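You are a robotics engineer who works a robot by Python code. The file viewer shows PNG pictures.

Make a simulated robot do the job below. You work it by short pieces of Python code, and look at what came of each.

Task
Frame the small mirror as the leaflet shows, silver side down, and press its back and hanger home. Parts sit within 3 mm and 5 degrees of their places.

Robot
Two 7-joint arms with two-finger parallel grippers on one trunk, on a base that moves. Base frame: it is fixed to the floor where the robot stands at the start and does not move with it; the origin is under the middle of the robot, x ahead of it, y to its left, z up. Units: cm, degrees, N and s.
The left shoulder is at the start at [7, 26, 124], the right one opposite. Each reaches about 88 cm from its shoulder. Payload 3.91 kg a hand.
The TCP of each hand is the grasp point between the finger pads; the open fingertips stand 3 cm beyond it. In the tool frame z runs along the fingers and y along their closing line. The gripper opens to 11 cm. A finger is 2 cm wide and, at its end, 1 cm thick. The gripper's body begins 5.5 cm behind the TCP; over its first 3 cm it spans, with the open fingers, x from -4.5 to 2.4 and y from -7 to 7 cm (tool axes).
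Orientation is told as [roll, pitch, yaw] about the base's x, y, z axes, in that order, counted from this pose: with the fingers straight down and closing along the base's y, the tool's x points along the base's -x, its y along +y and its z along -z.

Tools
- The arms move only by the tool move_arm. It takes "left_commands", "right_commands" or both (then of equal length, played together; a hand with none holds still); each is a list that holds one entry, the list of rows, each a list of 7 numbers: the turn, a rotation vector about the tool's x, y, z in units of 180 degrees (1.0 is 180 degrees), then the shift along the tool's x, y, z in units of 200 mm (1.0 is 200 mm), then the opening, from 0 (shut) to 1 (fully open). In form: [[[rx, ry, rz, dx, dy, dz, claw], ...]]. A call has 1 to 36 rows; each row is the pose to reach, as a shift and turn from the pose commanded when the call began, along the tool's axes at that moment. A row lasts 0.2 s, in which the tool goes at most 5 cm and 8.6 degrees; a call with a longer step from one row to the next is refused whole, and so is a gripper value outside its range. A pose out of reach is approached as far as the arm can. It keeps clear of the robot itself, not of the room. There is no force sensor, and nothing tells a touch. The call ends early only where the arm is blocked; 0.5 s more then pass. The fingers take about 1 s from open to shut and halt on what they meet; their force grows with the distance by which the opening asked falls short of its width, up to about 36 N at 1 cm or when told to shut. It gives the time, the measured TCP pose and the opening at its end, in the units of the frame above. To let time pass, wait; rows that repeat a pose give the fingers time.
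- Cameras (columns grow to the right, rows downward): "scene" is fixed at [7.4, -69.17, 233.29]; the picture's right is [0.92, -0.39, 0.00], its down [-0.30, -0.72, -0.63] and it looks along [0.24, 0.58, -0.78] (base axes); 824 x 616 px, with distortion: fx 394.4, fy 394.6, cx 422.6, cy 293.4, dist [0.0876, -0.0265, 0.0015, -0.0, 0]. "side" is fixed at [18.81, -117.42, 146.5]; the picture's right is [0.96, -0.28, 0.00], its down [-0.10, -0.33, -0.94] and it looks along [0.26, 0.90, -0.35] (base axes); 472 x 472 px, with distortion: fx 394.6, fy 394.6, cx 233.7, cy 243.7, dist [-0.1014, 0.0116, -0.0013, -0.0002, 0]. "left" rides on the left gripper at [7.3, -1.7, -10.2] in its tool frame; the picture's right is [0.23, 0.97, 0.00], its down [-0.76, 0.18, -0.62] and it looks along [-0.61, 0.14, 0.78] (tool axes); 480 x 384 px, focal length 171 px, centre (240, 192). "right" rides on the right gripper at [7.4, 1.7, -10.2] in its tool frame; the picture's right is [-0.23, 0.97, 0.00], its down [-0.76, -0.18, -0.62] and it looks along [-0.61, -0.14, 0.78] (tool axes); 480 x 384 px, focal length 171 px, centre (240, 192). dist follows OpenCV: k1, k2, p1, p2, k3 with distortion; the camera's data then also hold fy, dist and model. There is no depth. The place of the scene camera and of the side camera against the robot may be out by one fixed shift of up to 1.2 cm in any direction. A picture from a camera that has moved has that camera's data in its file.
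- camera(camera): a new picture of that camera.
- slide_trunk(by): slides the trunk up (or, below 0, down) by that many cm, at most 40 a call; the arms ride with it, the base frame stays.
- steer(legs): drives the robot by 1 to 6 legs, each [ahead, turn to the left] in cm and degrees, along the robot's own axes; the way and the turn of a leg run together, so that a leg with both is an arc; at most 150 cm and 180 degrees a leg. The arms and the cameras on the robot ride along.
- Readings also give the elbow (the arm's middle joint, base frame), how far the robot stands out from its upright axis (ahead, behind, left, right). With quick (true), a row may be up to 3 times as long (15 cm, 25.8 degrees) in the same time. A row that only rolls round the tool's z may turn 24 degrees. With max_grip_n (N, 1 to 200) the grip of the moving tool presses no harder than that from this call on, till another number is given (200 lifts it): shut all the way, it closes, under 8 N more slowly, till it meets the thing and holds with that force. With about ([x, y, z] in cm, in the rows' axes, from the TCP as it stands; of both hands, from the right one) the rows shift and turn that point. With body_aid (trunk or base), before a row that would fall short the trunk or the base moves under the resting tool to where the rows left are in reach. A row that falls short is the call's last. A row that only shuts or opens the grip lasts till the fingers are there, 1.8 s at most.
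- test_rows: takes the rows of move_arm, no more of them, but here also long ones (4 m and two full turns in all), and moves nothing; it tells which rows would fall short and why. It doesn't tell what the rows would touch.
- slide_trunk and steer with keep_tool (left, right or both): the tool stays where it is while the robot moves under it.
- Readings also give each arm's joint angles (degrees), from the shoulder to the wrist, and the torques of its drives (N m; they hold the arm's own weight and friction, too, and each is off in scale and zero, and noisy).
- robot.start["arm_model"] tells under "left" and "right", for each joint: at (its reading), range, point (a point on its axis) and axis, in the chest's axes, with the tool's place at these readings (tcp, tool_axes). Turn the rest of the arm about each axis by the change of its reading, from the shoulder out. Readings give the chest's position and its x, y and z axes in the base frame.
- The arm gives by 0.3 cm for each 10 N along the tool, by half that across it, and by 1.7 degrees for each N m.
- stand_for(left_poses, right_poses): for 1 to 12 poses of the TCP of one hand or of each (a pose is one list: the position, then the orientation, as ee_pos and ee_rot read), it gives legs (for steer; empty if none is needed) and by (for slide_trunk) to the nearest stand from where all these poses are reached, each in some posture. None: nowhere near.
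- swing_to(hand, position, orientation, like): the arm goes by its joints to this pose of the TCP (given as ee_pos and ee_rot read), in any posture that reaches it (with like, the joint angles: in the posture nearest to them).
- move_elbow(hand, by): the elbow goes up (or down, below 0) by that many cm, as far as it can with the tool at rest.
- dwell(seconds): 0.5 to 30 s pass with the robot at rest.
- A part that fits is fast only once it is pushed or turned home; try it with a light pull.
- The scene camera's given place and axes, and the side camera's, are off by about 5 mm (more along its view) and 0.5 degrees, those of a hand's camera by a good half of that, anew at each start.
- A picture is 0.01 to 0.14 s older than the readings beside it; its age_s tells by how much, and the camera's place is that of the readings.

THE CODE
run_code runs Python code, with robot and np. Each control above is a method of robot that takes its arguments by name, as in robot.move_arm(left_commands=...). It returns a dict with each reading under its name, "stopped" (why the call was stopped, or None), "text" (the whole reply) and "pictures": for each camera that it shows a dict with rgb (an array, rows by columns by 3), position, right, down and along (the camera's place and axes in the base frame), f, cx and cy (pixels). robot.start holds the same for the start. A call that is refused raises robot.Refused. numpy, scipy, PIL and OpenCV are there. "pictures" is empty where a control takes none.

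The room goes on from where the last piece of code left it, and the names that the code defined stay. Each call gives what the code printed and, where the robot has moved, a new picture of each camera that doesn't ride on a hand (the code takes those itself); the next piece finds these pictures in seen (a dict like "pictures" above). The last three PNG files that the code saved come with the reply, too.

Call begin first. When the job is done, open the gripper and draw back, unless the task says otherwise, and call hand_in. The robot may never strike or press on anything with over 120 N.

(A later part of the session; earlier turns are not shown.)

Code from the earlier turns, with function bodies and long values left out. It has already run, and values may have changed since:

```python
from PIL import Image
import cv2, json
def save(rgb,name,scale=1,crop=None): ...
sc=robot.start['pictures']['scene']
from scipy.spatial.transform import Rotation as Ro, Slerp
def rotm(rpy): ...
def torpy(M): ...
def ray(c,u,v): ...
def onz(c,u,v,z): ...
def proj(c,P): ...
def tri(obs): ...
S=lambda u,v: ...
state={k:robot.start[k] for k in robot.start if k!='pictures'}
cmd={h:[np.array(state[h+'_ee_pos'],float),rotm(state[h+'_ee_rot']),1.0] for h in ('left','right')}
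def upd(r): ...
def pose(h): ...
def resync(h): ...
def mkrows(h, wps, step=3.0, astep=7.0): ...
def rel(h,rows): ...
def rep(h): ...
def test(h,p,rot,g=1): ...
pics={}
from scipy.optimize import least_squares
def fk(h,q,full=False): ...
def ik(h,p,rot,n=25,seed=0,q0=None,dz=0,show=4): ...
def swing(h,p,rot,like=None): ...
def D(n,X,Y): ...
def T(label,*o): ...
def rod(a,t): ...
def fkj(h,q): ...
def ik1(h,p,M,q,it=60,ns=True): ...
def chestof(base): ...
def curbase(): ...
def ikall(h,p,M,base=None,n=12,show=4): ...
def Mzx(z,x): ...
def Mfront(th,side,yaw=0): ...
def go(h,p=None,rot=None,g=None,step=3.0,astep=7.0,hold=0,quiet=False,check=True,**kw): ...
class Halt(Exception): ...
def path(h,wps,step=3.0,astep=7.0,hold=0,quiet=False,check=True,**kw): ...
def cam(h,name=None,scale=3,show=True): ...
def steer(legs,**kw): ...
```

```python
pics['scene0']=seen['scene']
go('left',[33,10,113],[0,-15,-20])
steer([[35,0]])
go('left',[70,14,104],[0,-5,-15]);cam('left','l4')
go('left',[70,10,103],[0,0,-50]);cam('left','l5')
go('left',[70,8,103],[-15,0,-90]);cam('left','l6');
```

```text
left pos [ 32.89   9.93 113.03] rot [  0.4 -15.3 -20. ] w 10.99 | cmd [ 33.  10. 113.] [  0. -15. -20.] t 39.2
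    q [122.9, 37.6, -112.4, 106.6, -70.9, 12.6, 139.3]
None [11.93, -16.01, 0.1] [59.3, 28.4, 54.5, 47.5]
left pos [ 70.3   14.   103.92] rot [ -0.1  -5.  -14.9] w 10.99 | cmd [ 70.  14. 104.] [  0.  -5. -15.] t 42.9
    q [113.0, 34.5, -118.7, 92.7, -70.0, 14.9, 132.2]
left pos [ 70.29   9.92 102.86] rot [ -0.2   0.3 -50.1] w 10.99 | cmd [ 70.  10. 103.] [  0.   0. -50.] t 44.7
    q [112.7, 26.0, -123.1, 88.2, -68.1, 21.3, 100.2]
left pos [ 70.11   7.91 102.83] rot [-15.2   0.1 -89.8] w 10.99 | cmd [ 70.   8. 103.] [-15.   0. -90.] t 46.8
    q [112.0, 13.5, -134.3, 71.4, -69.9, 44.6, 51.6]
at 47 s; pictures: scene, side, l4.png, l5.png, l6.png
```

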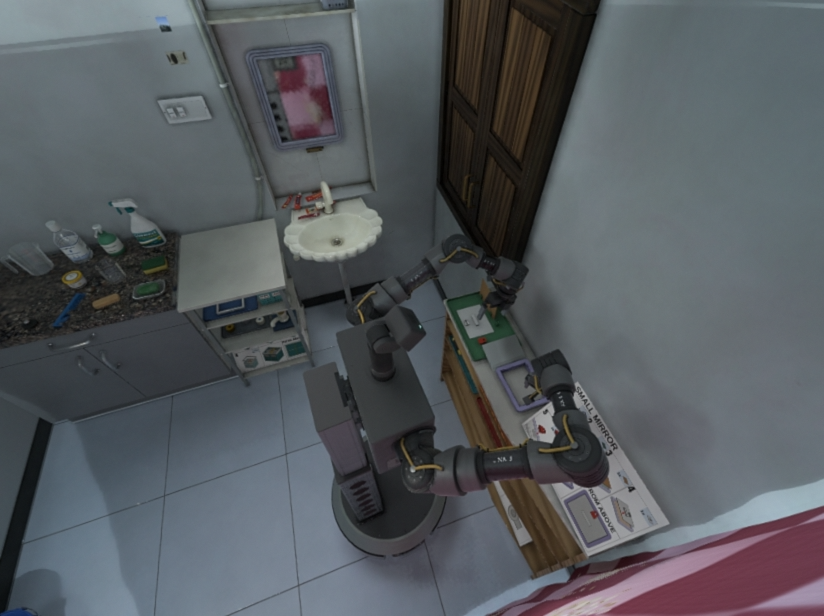

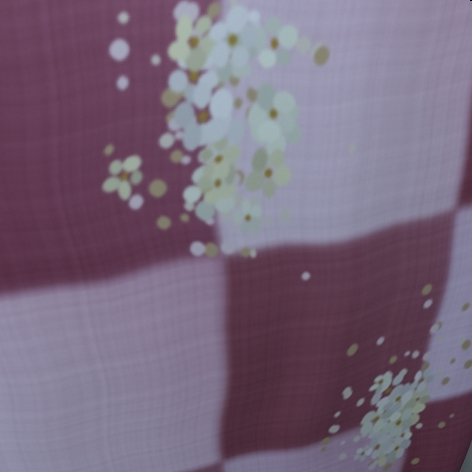

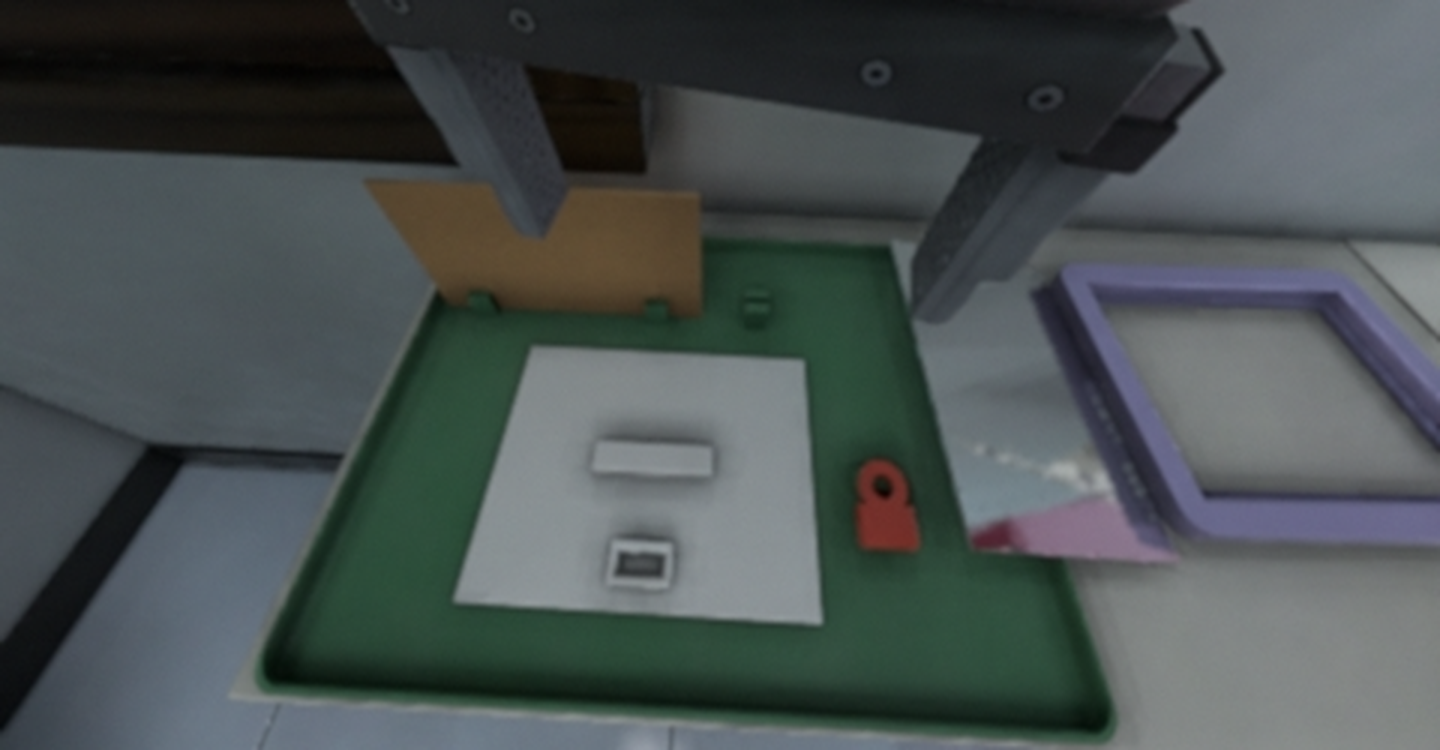

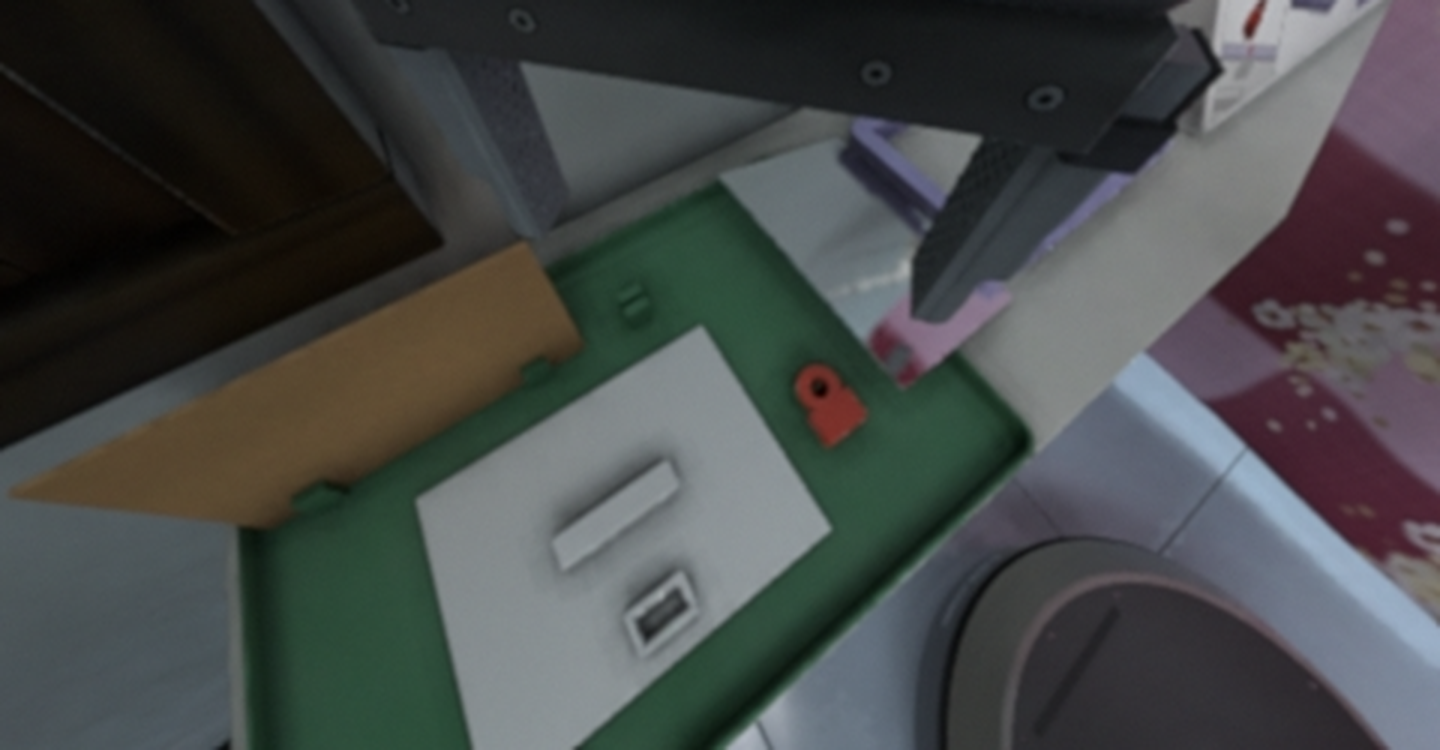

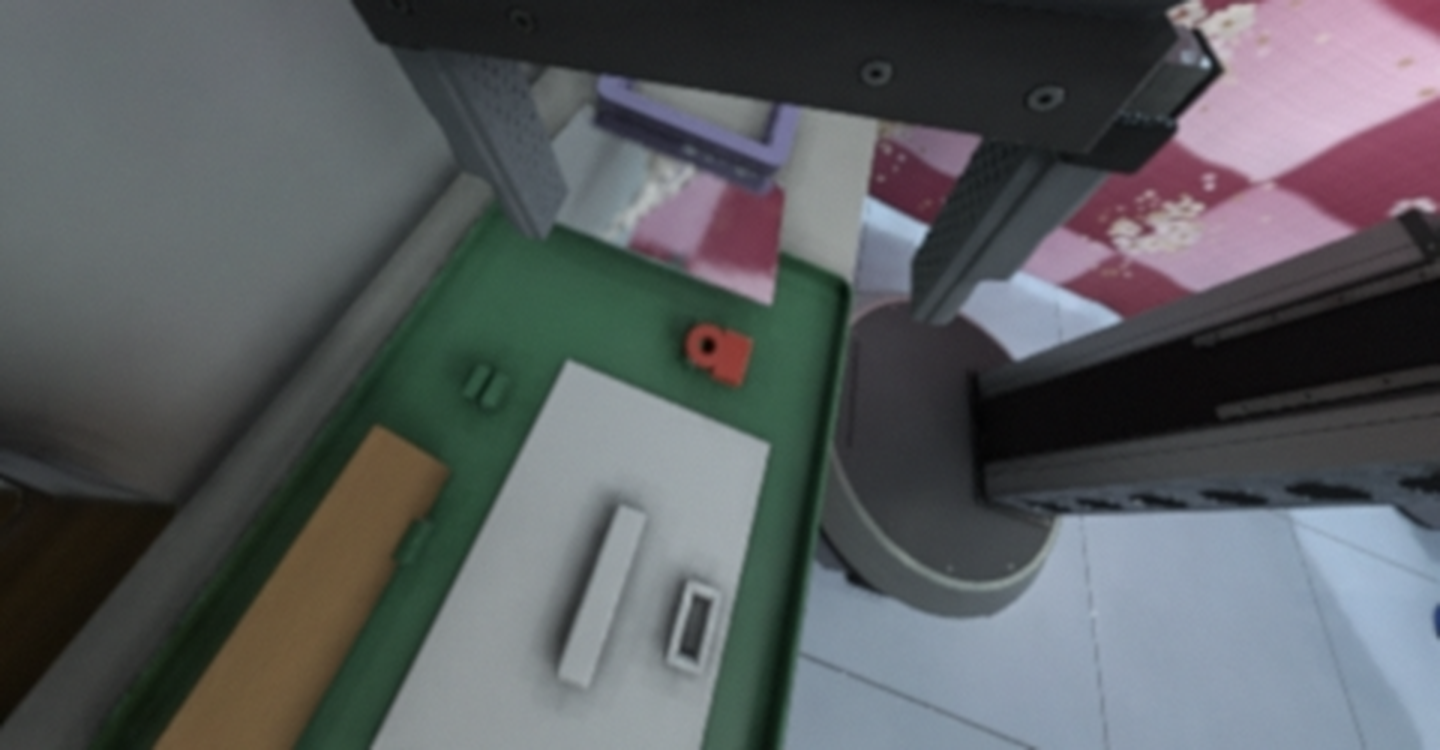

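```python
go('left',[66,12,106],[0,8,-130]);cam('left','l7')
go('left',[68,14,106],[10,-10,-60]);cam('left','l8')
go('left',[68,17,103],[0,-15,15]);cam('left','l9');
```

```text
left pos [ 66.29  11.94 105.92] rot [  -0.3    8.  -129.9] w 10.99 | cmd [ 66.  12. 106.] [   0.    8. -130.] t 48.8
    q [122.7, 28.1, -128.8, 104.8, -66.3, 15.4, 31.0]
left pos [ 68.14  13.96 105.97] rot [ 10.  -10.1 -60. ] w 10.99 | cmd [ 68.  14. 106.] [ 10. -10. -60.] t 51.5
    q [118.4, 40.8, -120.5, 106.8, -63.8, 6.3, 95.7]
left pos [ 68.34  16.94 102.8 ] rot [  0.1 -14.8  15.2] w 10.99 | cmd [ 68.  17. 103.] [ -0. -15.  15.] t 54.3
    q [112.8, 41.2, -117.5, 105.9, -70.8, -1.5, 168.0]
at 54 s; pictures: scene, side, l7.png, l8.png, l9.png
```

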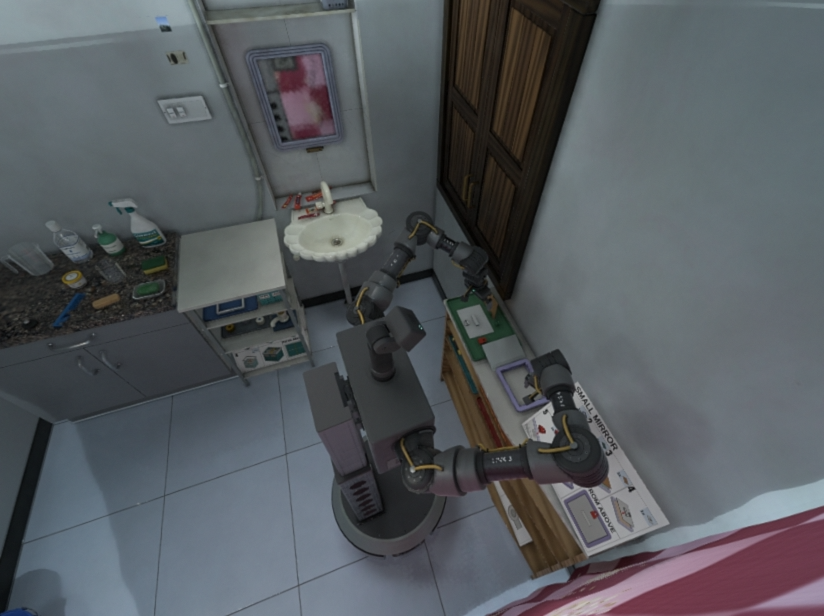

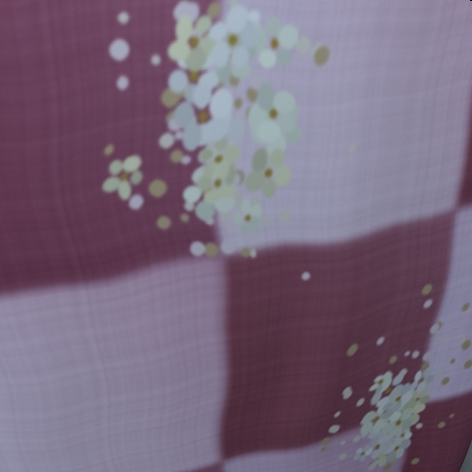

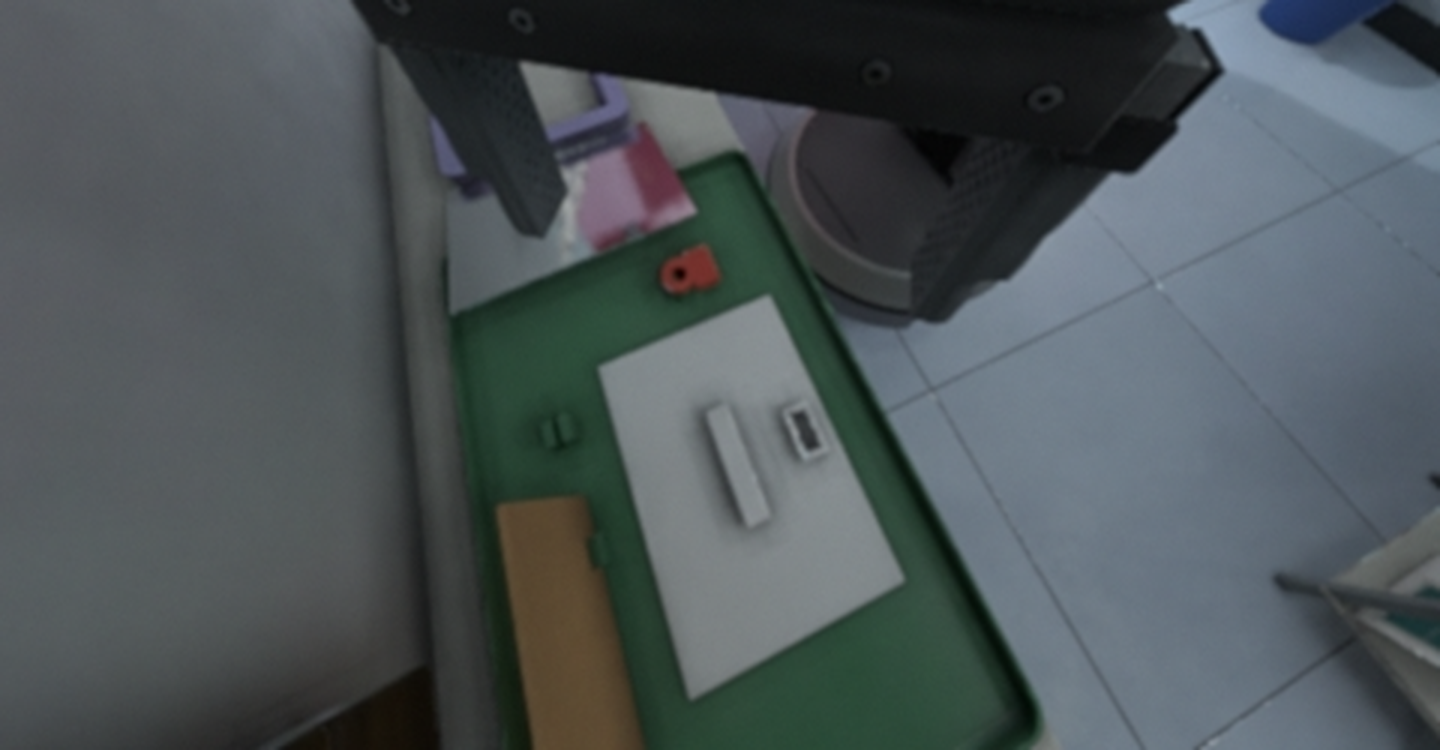

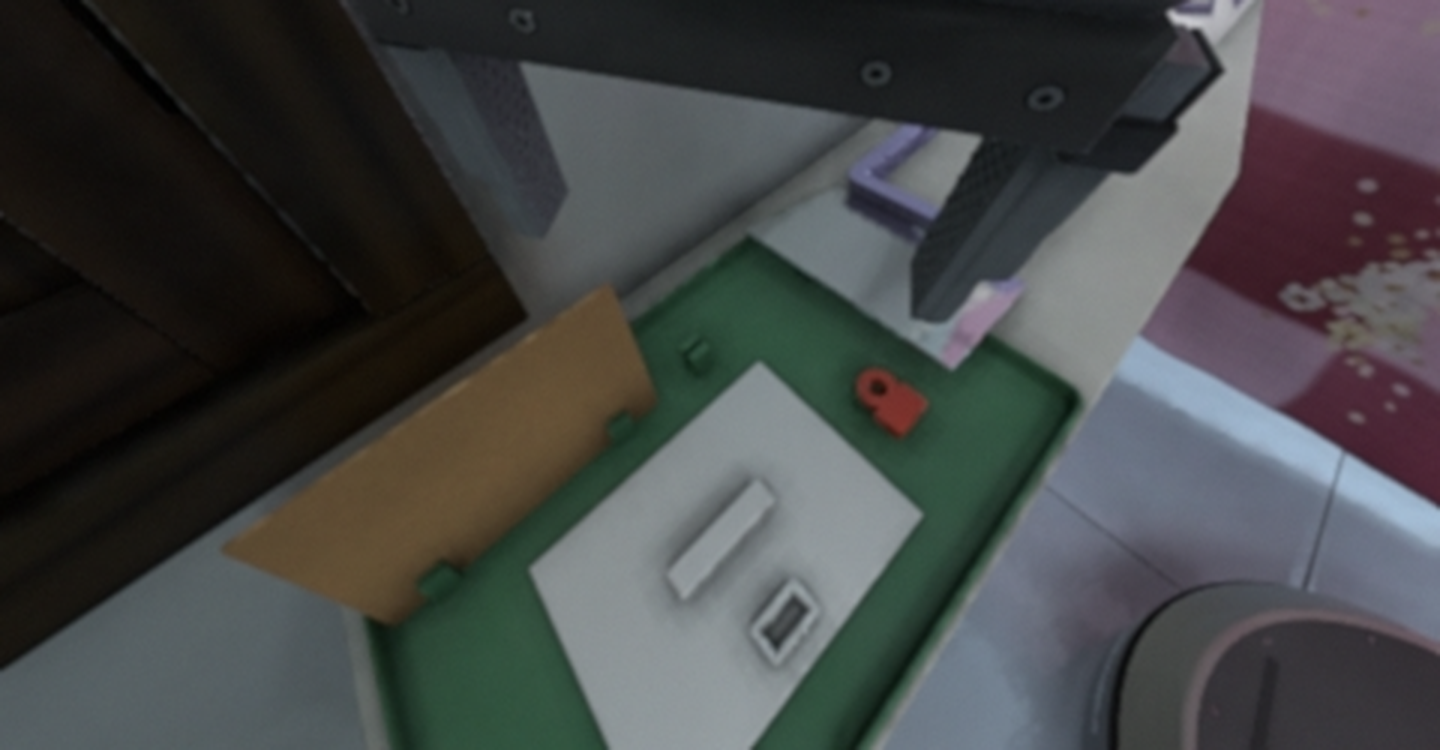

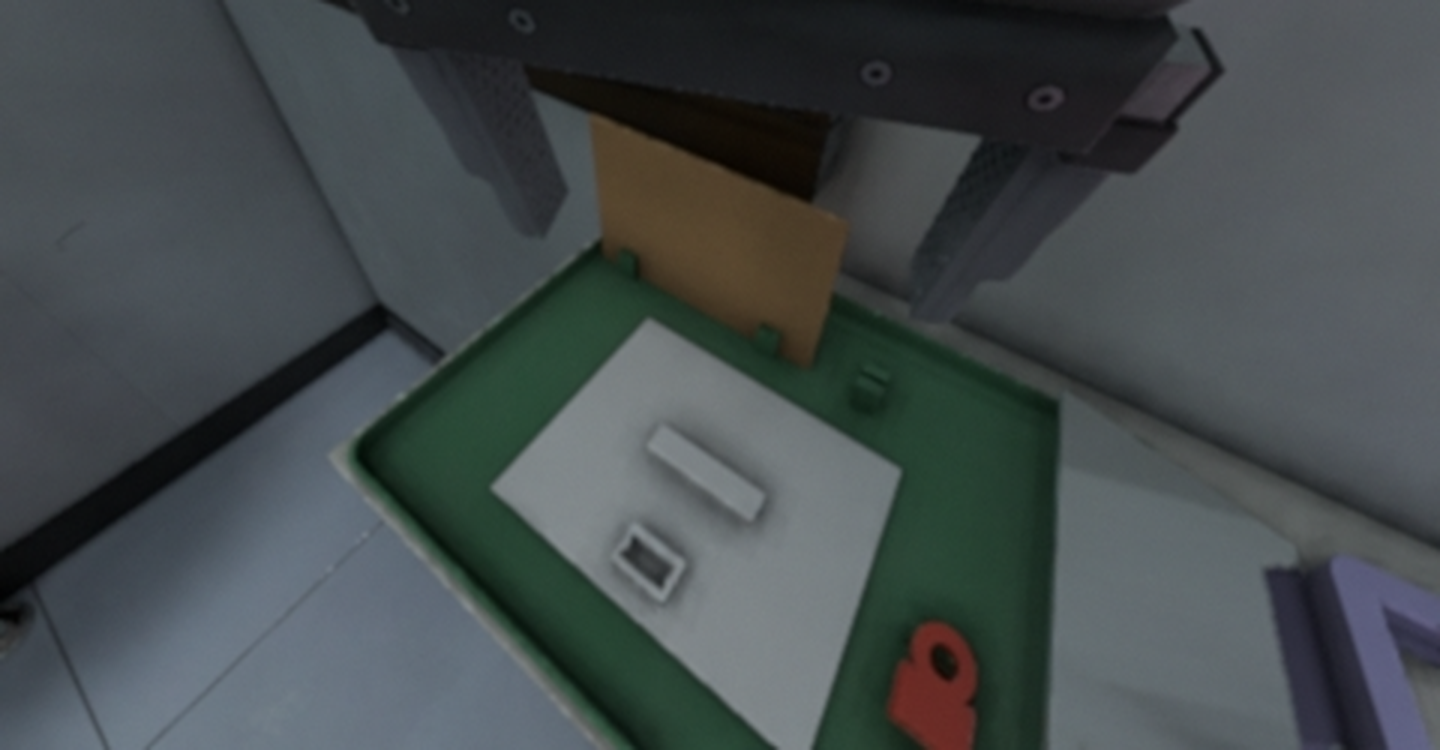

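```python
cmd['left'][0]=cmd['left'][0]+np.array([0.25,-0.05,-0.1])
go('left',[64,17,108],[0,-15,-10])
go('right',[68,-22,103],[0,-5,50]);cam('right','r10')
go('right',[68,-17,103],[10,0,90]);cam('right','r11')
go('right',[66,-17,104],[0,8,125]);cam('right','r12');
```

```text
left pos [ 64.01  16.91 107.88] rot [  0.3 -15.1  -9.7] w 10.99 | cmd [ 64.  17. 108.] [ -0. -15. -10.] t 55.7
    q [121.5, 48.6, -116.1, 116.4, -70.9, 4.7, 146.5]
right pos [ 68.19 -22.18 102.97] rot [ 0.2 -4.8 50.2] w 10.99 | cmd [ 68. -22. 103.] [ 0. -5. 50.] t 57.4
    q [110.6, 7.3, -115.0, 88.4, -63.7, 18.7, 122.1]
right pos [ 68.2  -17.06 103.  ] rot [10.4 -0.3 89.9] w 10.99 | cmd [ 68. -17. 103.] [10.  0. 90.] t 59.1
    q [111.6, -8.9, -126.7, 66.5, -63.1, 45.1, 75.9]
right pos [ 66.16 -17.24 104.02] rot [  0.    7.9 124.9] w 10.99 | cmd [ 66. -17. 104.] [  0.   8. 125.] t 60.8
    q [117.8, -8.6, -124.2, 84.8, -61.3, 26.5, 56.4]
at 61 s; pictures: scene, side, r10.png, r11.png, r12.png
```

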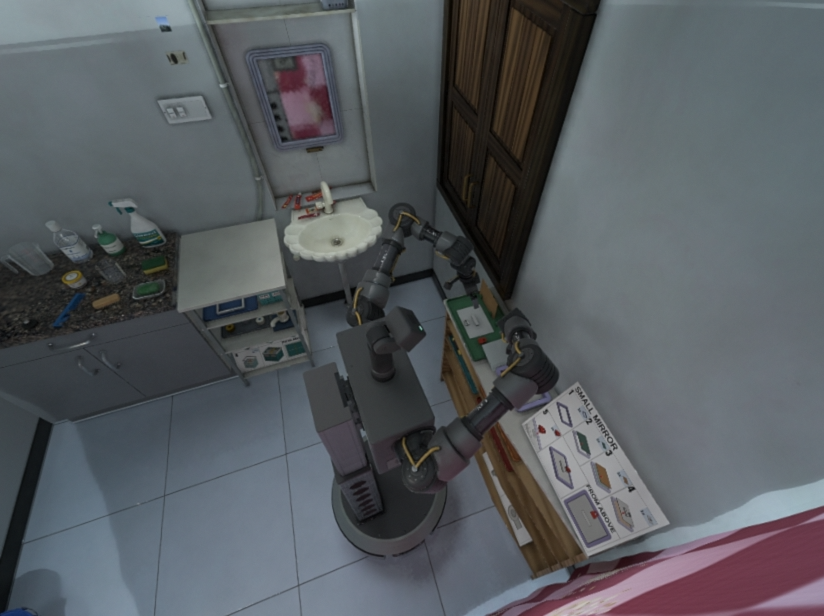

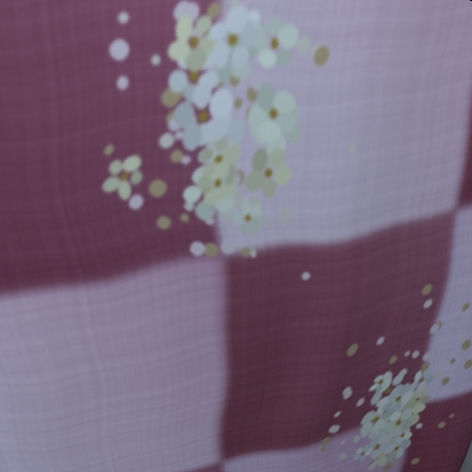

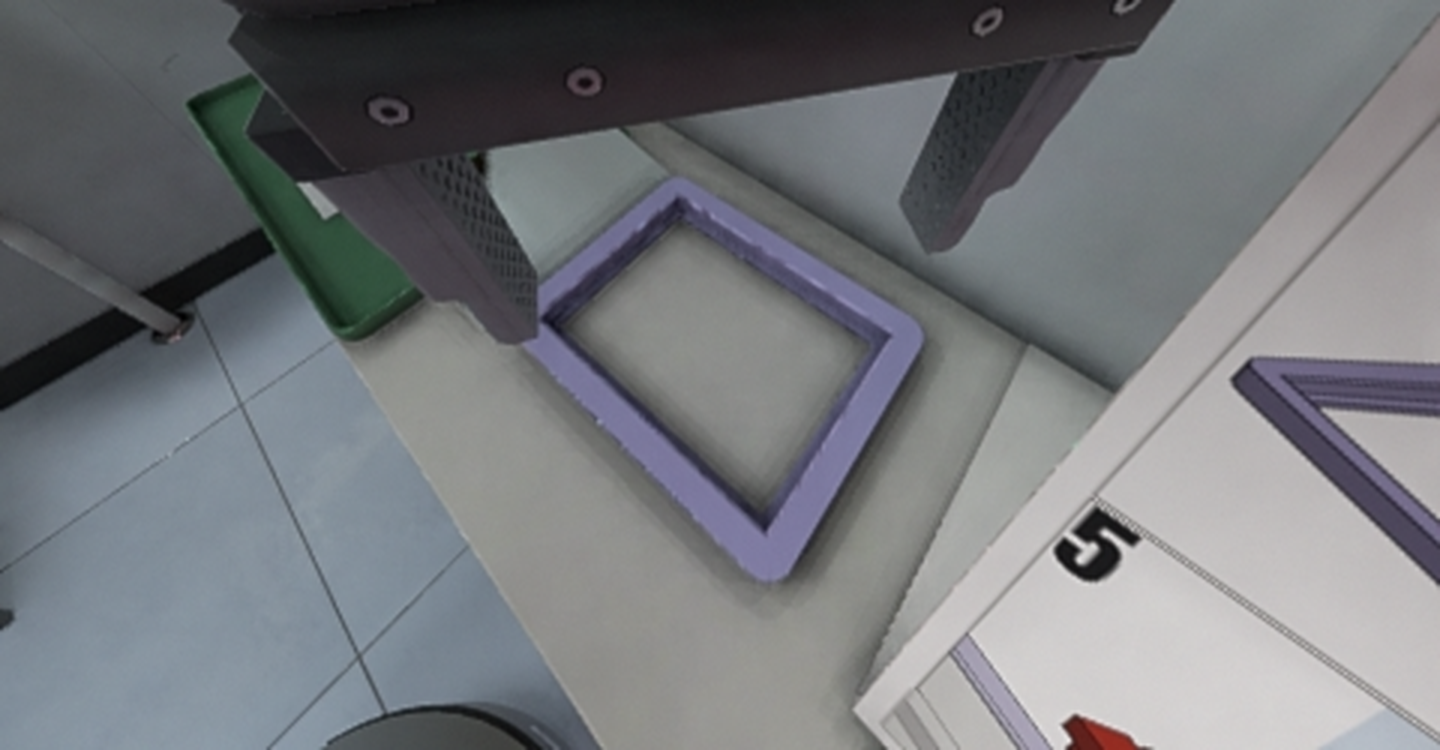

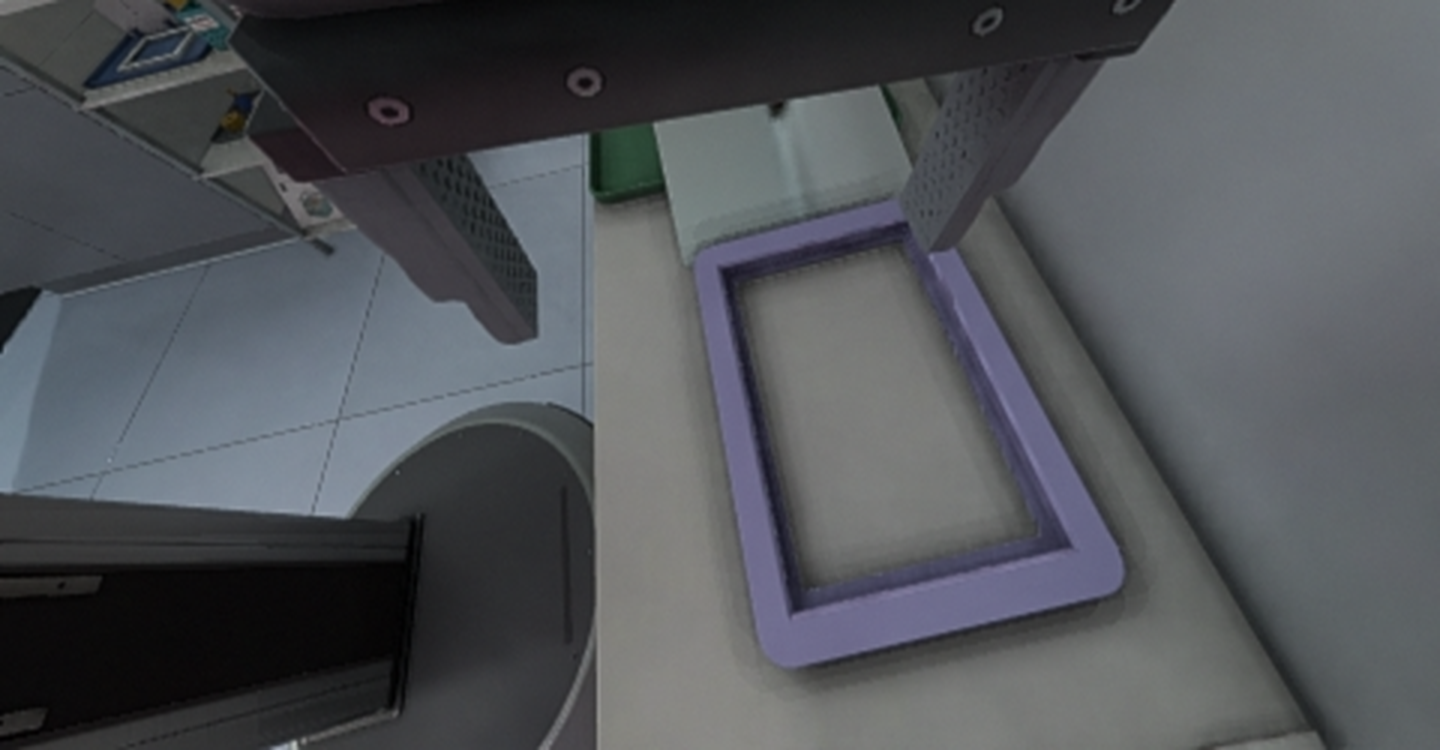

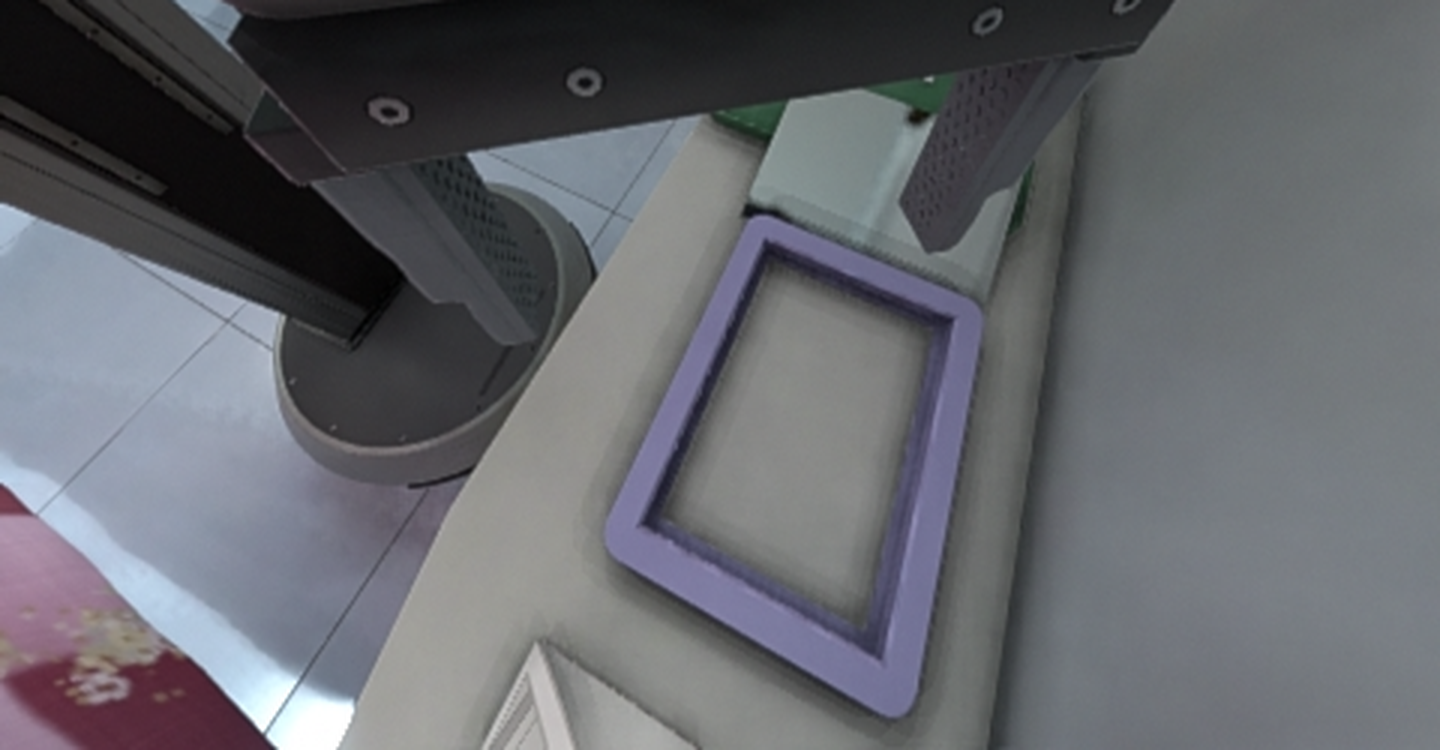

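```python
cmd['right'][0]=cmd['right'][0]+np.array([0.18,-0.16,0.0])
OBS={
'm_nl':[('l1',978,661),('l2',681,541),('l3',688,421),('l4',970,548),('l5',903,388),('l6',772,304),('l7',697,212),('l8',951,370),('r7',486,528),('r9',51,497),('r12',789,99)],
'm_fl':[('l1',918,381),('l2',735,277),('l3',732,270),('r5',343,463),('l4',891,241),('l5',719,177),('l7',451,316),('l8',748,234),('l9',1061,394),('r7',640,276),('r9',398,263)],
'm_nr':[('l2',936,637),('l3',950,553),('l4',1178,561),('l8',1027,284),('r6',479,544),('r7',764,644),('r8',418,676),('r9',419,585),('l7',645,122)],
'b_nl':[('l1',503,621),('l2',189,505),('l3',153,391),('l4',455,601),('l7',905,579),('l9',490,487),('r7',117,499)],
'b_nr':[('l1',832,723),('l2',519,604),('l3',506,489),('l4',822,624),('l5',832,529),('l6',770,444),('l7',769,295),('l8',923,515),('r6',69,575),('r7',346,592)],
'b_fr':[('l1',833,478),('l2',620,371),('l3',617,338),('r5',196,649),('l4',804,361),('l5',702,326),('l6',568,360),('l7',598,368),('l8',759,362),('l9',902,470),('r6',280,343),('r7',516,374),('r8',134,319)],
'b_fl':[('l1',598,419),('l2',383,315),('l3',377,282),('l4',532,346),('l5',416,499),('l7',691,699),('l8',529,570),('l9',649,318),('r6',64,328),('r7',328,336)],
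'c_tl':[('l1',525,244),('l2',272,126),('l3',327,91),('l4',364,180),('l5',8,494),('l8',221,549),('l9',590,114),('r7',228,173)],
'c_tr':[('l1',764,295),('l4',699,193),('l5',526,242),('l6',378,425),('l7',497,506),('l8',611,284),('l9',848,222),('r6',104,166),('r9',105,155)],
'c_br':[('l1',746,419),('l2',547,317),('l3',541,298),('r5',103,628),('l4',702,318),('l5',584,346),('l6',449,470),('l7',584,497),('l8',657,401),('l9',811,369),('r6',231,305),('r9',193,349)],
'hole':[('l1',898,597),('l2',633,482),('l3',633,396),('l4',882,486),('l5',820,387),('l6',708,346),('l7',679,274),('l8',878,387),('l9',944,661),('r6',217,447),('r7',481,473)],
'f_fl':[('l1',1107,461),('l2',932,358),('l3',917,343),('r5',553,448),('l4',1088,285),('l9',1381,603),('r6',592,279),('r7',834,342),('r8',603,226),('r9',611,286),('r10',679,197),('r12',955,318)],
'f_fr':[('l1',1368,513),('l2',1206,402),('l3',1181,397),('r5',782,383),('l4',1339,292),('r6',852,284),('r7',1170,385),('r8',990,238),('r9',933,266),('r10',893,336),('r11',1076,547),('r12',885,661)],
'f_nl':[('l1',1228,686),('l2',974,567),('l3',980,484),('r5',545,672),('l4',1204,495),('r6',517,475),('r7',812,566),('r8',486,559),('r9',492,473),('r10',540,320),('r11',718,268),('r12',765,238)],
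'f_nr':[('l2',1388,660),('l3',1398,575),('r5',861,556),('r6',887,500),('r7',1372,706),('r8',1160,618),('r9',1057,472),('r10',767,530),('r11',790,615),('r12',638,525)],
}
def camM(c): return np.stack([c['right'],c['down'],c['along']],1)
def adj(c,x,y=None):
    # x: mount offset in camera axes (3 shift cm, 3 turn deg); y: per-view offset in world axes
    M=Ro.from_matrix(camM(c)).as_matrix();p=np.array(c['position'])+M@x[:3];M=M@Ro.from_rotvec(np.radians(x[3:6])).as_matrix()
    if y is not None:
        dR=Ro.from_rotvec(np.radians(y[3:])).as_matrix();o=np.array(c['position'])+camM(c)@np.array([0,0,12.])
        p=o+dR@(p-o)+y[:3];M=dR@M
    d=dict(c);d.update(position=p,right=M[:,0],down=M[:,1],along=M[:,2]);
    if len(x)>6: d['f']=c['f']*(1+x[6])
    return d
def BA(OBS,usef=False):
    names=list(OBS);views=sorted({o[0] for n in names for o in OBS[n]})
    P0=np.array([tri([D(*o) for o in OBS[n]])[0] for n in names])
    byv={v:[(i,o) for i,n in enumerate(names) for o in OBS[n] if o[0]==v] for v in views}
    def un(x): return {'l':x[:7],'r':x[7:14]},x[14:14+6*len(views)].reshape(-1,6),x[14+6*len(views):].reshape(-1,3)
    def f(x):
        m,Y,P=un(x);r=[]
        for k,v in enumerate(views):
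            c=adj(pics[v],m[v[0]],Y[k]);idx=[i for i,o in byv[v]]
            r.append(((proj(c,P[idx])-np.array([D(*o)[1:] for i,o in byv[v]]))/0.4).ravel())
        for h in 'lr': r.append(m[h]/np.array([.4,.4,.4,.5,.5,.5,0.01 if usef else 1e-5]))
        r.append((Y/np.array([.08,.08,.08,.13,.13,.13])).ravel())
        return np.concatenate(r)
    s=least_squares(f,np.r_[np.zeros(14+6*len(views)),P0.ravel()],loss='soft_l1',f_scale=1.5,x_scale='jac')
    m,Y,P=un(s.x);cov=np.sqrt(np.diag(np.linalg.inv(s.jac.T@s.jac)))
    nr=2*sum(len(byv[v]) for v in views)
    print('rms px',np.sqrt(np.mean(s.fun[:nr]**2))*0.4,'Y rms',Y.std(0))
    print('L',np.round(m['l'],3),'+-',cov[:7]);print('R',np.round(m['r'],3),'+-',cov[7:14])
    for n,p,sd in zip(names,P,cov[14+6*len(views):].reshape(-1,3)): print(n,p,sd)
    return m,dict(zip(views,Y)),dict(zip(names,P))
mount,YV,PT=BA(OBS)
for a,b in [('m_nl','m_fl'),('m_nl','m_nr'),('b_nl','b_nr'),('b_fl','b_fr'),('b_nl','b_fl'),('b_nr','b_fr'),('c_tl','c_tr'),('c_tr','c_br'),('f_nl','f_nr'),('f_fl','f_fr'),('f_nl','f_fl'),('f_nr','f_fr')]:
    d=PT[b]-PT[a];print(a,b,round(np.linalg.norm(d),2),round(np.degrees(np.arctan2(d[1],d[0])),1),round(np.degrees(np.arcsin(d[2]/np.linalg.norm(d))),1))
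```

```text
rms px 0.7232224381763612 Y rms [0.06 0.07 0.06 0.08 0.06 0.06]
L [ 0.13 -0.11 -0.82 -0.21  0.22 -0.06  0.  ] +- [0.08 0.1  0.09 0.14 0.12 0.12 0.  ]
R [ 0.3   0.02  0.09 -0.62  0.33  0.08 -0.  ] +- [0.09 0.11 0.1  0.17 0.13 0.13 0.  ]
m_nl [64.47  3.18 87.4 ] [0.05 0.05 0.13]
m_fl [80.27  2.64 87.62] [0.08 0.05 0.14]
m_nr [64.08 -7.91 84.13] [0.05 0.05 0.13]
b_nl [63.43 25.46 84.75] [0.07 0.08 0.15]
b_nr [62.31  9.49 84.67] [0.05 0.05 0.13]
b_fr [73.88  8.68 84.72] [0.06 0.05 0.14]
b_fl [75.01 24.65 84.81] [0.07 0.08 0.15]
c_tl [78.02 30.42 96.07] [0.11 0.12 0.15]
c_tr [77.13 14.69 95.92] [0.06 0.06 0.13]
c_br [76.96 14.7  84.6 ] [0.07 0.06 0.14]
hole [67.12  5.98 86.03] [0.05 0.05 0.13]
f_fl [ 77.92 -10.02  85.82] [0.07 0.05 0.14]
f_fr [ 77.28 -26.13  85.75] [0.08 0.08 0.15]
f_nl [66.18 -9.48 85.83] [0.05 0.05 0.13]
f_nr [ 65.48 -25.66  85.86] [0.06 0.07 0.14]
m_nl m_fl 15.81 -2.0 0.8
m_nl m_nr 11.57 -92.0 -16.4
b_nl b_nr 16.01 -94.0 -0.3
b_fl b_fr 16.01 -94.1 -0.3
b_nl b_fl 11.61 -4.0 0.3
b_nr b_fr 11.6 -4.0 0.3
c_tl c_tr 15.75 -93.3 -0.5
c_tr c_br 11.32 177.4 -89.2
f_nl f_nr 16.19 -92.5 0.1
f_fl f_fr 16.12 -92.3 -0.3
f_nl f_fl 11.75 -2.6 -0.0
f_nr f_fr 11.81 -2.3 -0.5
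at 61 s; pictures: none, as the robot has not moved
```

```python
def C(n):
    c=pics[n];return adj(c,mount[n[0]],YV.get(n))
def disp(c,P):
    uv=proj(c,P);return np.stack([(480-uv[:,0])*3,(250-uv[:,1])*3],1)
for n in ('l4','r7'):
    c0=pics[n];p,M=c0['tcp']
    pts=[p+M@np.array([x,y,3]) for y in (5.5,-5.5) for x in (1,-1)]
    print(n,'nominal',disp(c0,pts).round().tolist(),'\n calibrated',disp(adj(c0,mount[n[0]]),pts).round().tolist())
    print('  mount in tool',M.T@(c0['position']-p),M.T@(adj(c0,mount[n[0]])['position']-p))
def zoom(n,box,s=12,name='z.png',marks=None,gain=1.0):
    # box in display coords (3x, rotated)
    im=np.rot90(pics[n]['rgb'][:250],2);x0,y0,x1,y1=[int(b/3) for b in box]
    a=np.clip(im[y0:y1,x0:x1].astype(float)*gain,0,255).astype(np.uint8)
    a=cv2.resize(a,None,fx=s,fy=s,interpolation=cv2.INTER_CUBIC)
    if marks is not None:
        for X,Y in marks: cv2.circle(a,(int((X/3-x0)*s),int((Y/3-y0)*s)),3,(255,255,0),-1)
    if name: Image.fromarray(a).save(name)
    return a
out=[]
for n,boxes in (('l4',[(450,130,630,310),(850,200,1030,380)]),('r7',[(420,220,600,400),(850,130,1030,310)])):
    c0=pics[n];p,M=c0['tcp'];pts=[p+M@np.array([x,y,3]) for y in (5.5,-5.5) for x in (1,-1)]
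    out.append(np.hstack([zoom(n,b,8,None,disp(adj(c0,mount[n[0]]),pts),1.6) for b in boxes]))
Image.fromarray(np.vstack(out)).save('z.png')
```

```text
l4 nominal [[528.0, 243.0], [556.0, 191.0], [907.0, 325.0], [908.0, 260.0]] 
 calibrated [[544.0, 238.0], [570.0, 188.0], [903.0, 315.0], [904.0, 254.0]]
  mount in tool [  7.36  -1.84 -10.21] [  7.98  -1.86 -10.78]
r7 nominal [[529.0, 330.0], [529.0, 264.0], [911.0, 247.0], [883.0, 194.0]] 
 calibrated [[542.0, 338.0], [541.0, 271.0], [926.0, 254.0], [896.0, 200.0]]
  mount in tool [  7.26   1.79 -10.2 ] [  7.13   2.07 -10.15]
at 61 s; pictures: z.png
```

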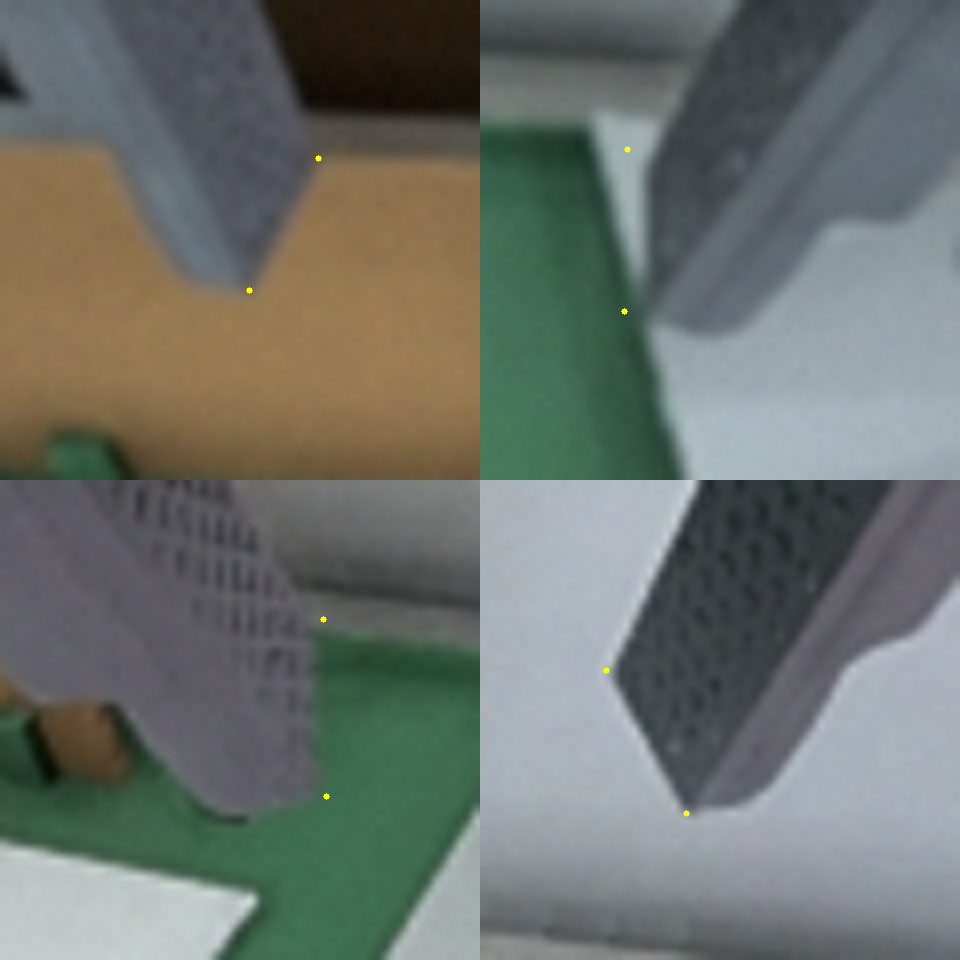

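```python
MT={}
for h in 'lr':
    vs=[n for n in pics if n[0]==h and pics[n].get('tcp') is not None]
    ps=np.array([pics[n]['tcp'][1].T@(pics[n]['position']-pics[n]['tcp'][0]) for n in vs])
    Rs=Ro.from_matrix([pics[n]['tcp'][1].T@camM(pics[n]) for n in vs])
    print(h,ps.mean(0),ps.std(0),np.degrees((Rs.mean().inv()*Rs).as_rotvec()).std(0))
    MT[h]=(ps.mean(0),Rs.mean().as_matrix())
def tcpfromcam(c,h):
    M=Ro.from_matrix(camM(c)).as_matrix()@MT[h][1].T;return c['position']-M@MT[h][0],M
for n in ['l4','l5','l6','l7','l8','l9','r6','r7','r8','r9','r10','r11','r12']:
    p,M=tcpfromcam(pics[n],n[0]);print(n,p,torpy(M),'|',pics[n]['tcp'][0],torpy(pics[n]['tcp'][1]),YV[n])
def D2(n,X,Y): return (C(n),480-X/3,250-Y/3)
def T(label,*o):
    X,e=tri([D2(*a) for a in o]);print(label,X,e);return X
T('bench corner',('l1',302,664),('l4',230,695),('l9',331,456))
T('stand foot far',('l2',1244,369),('r5',833,327),('r6',938,254),('r7',1253,345),('r8',1081,181),('r9',1021,239),('r10',1028,343))
T('window corner',('l4',645,173),('l5',444,243),('l6',176,506),('l7',428,665),('l8',528,317),('r6',180,171))
T('ledge nl',('r8',541,540),('r11',739,284),('r12',770,259))
T('ledge nr',('r8',1083,586),('r11',806,588),('r12',661,514))
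T('ledge fr',('r8',972,268),('r11',1037,531),('r12',865,627),('r7',1153,409));
```

```text
l [  7.35  -1.77 -10.29] [0.1  0.06 0.05] [0.05 0.07 0.06]
r [  7.38   1.7  -10.21] [0.09 0.11 0.07] [0.05 0.06 0.09]
l4 [ 70.26  13.92 103.83] [ -0.14  -4.93 -14.93] | [ 70.3   14.   103.92] [ -0.1  -5.  -14.9] [-0.01  0.01  0.04  0.06  0.01  0.04]
l5 [ 70.31   9.84 102.92] [ -0.28   0.31 -50.11] | [ 70.29   9.92 102.86] [ -0.2   0.3 -50.1] [-0.    0.05 -0.08  0.03  0.01  0.02]
l6 [ 70.21   7.98 102.79] [-15.17   0.02 -89.89] | [ 70.11   7.91 102.83] [-15.2   0.1 -89.8] [ 0.05 -0.06 -0.05 -0.08 -0.03  0.01]
l7 [ 66.29  11.93 105.89] [  -0.26    8.02 -129.95] | [ 66.29  11.94 105.92] [  -0.3    8.  -129.9] [-0.03 -0.01  0.   -0.02  0.   -0.01]
l8 [ 68.2   13.81 106.  ] [ 10.05 -10.11 -59.87] | [ 68.14  13.96 105.97] [ 10.  -10.1 -60. ] [ 0.01  0.04 -0.02 -0.03 -0.01  0.07]
l9 [ 68.18  16.92 102.82] [  0.06 -14.87  15.27] | [ 68.34  16.94 102.8 ] [  0.1 -14.8  15.2] [ 0.03  0.01  0.01  0.02 -0.06  0.  ]
r6 [ 65.85 -19.99 102.08] [  0.21 -14.92  15.04] | [ 65.96 -19.97 102.  ] [  0.1 -15.   15. ] [ 0.01 -0.04 -0.11 -0.2   0.06 -0.06]
r7 [ 65.98  -7.97 102.07] [ -0.01 -25.12  24.69] | [ 65.91  -8.08 102.02] [  0.  -25.1  24.8] [-0.    0.01 -0.06 -0.1   0.07  0.12]
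r8 [ 72.01 -16.    93.09] [-0.01 -9.93 14.78] | [ 71.92 -15.83  93.06] [-0.1 -9.9 14.8] [ 0.06  0.02 -0.06  0.04 -0.11  0.06]
r9 [ 65.98 -18.09  94.04] [ -0.37 -35.09  14.97] | [ 65.95 -18.12  94.01] [ -0.2 -35.1  14.8] [ 0.09  0.    0.06  0.07 -0.12  0.05]
r10 [ 68.22 -22.32 102.94] [ 0.15 -4.85 50.18] | [ 68.19 -22.18 102.97] [ 0.2 -4.8 50.2] [-0.13  0.1   0.09  0.11  0.07  0.03]
r11 [ 68.09 -17.19 103.03] [10.32 -0.24 89.98] | [ 68.2  -17.06 103.  ] [10.4 -0.3 89.9] [ 0.02  0.04  0.01  0.04 -0.    0.01]
r12 [ 66.05 -17.23 103.89] [  0.04   7.84 124.8 ] | [ 66.16 -17.24 104.02] [  0.    7.9 124.9] [ 0.07 -0.03  0.1   0.06 -0.03 -0.13]
bench corner [60.78 33.94 83.7 ] [[0.2, 0.0], [-0.7, 0.2], [0.3, 0.1]]
stand foot far [ 82.01 -32.55  84.33] [[-0.1, -0.2], [0.8, -1.0], [1.3, 3.0], [-1.4, -0.4], [-1.0, -0.8], [-0.6, -0.8], [-0.5, -1.0]]
window corner [82.21 17.91 92.08] [[-0.1, 0.1], [-0.0, -0.4], [0.1, -1.2], [0.3, -0.1], [-0.3, 0.2], [-0.3, 0.3]]
ledge nl [ 66.95 -10.22  84.45] [[0.8, 0.2], [0.6, 0.1], [-0.3, -0.7]]
ledge nr [ 66.26 -24.96  84.47] [[-0.5, -0.6], [0.4, 0.3], [-0.4, -0.4]]
ledge fr [ 76.56 -25.36  84.65] [[0.3, -0.2], [-0.5, 0.2], [0.1, 0.4], [-0.7, -0.2]]
at 61 s; pictures: none, as the robot has not moved
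```

```python
a=zoom('r8',(420,450,690,660),10,None,None,1.7);b=zoom('r8',(990,480,1260,690),10,None,None,1.7)
c_=zoom('r9',(570,240,840,450),10,None,None,1.7);d=zoom('r11',(930,420,1200,630),10,None,None,1.7)
Image.fromarray(np.vstack([np.hstack([a,b]),np.hstack([c_,d])])).save('z.png')
zoom('r6',(1110,0,1440,190),12,'z2.png',None,1.4);
```

```text
at 61 s; pictures: z.png, z2.png
```

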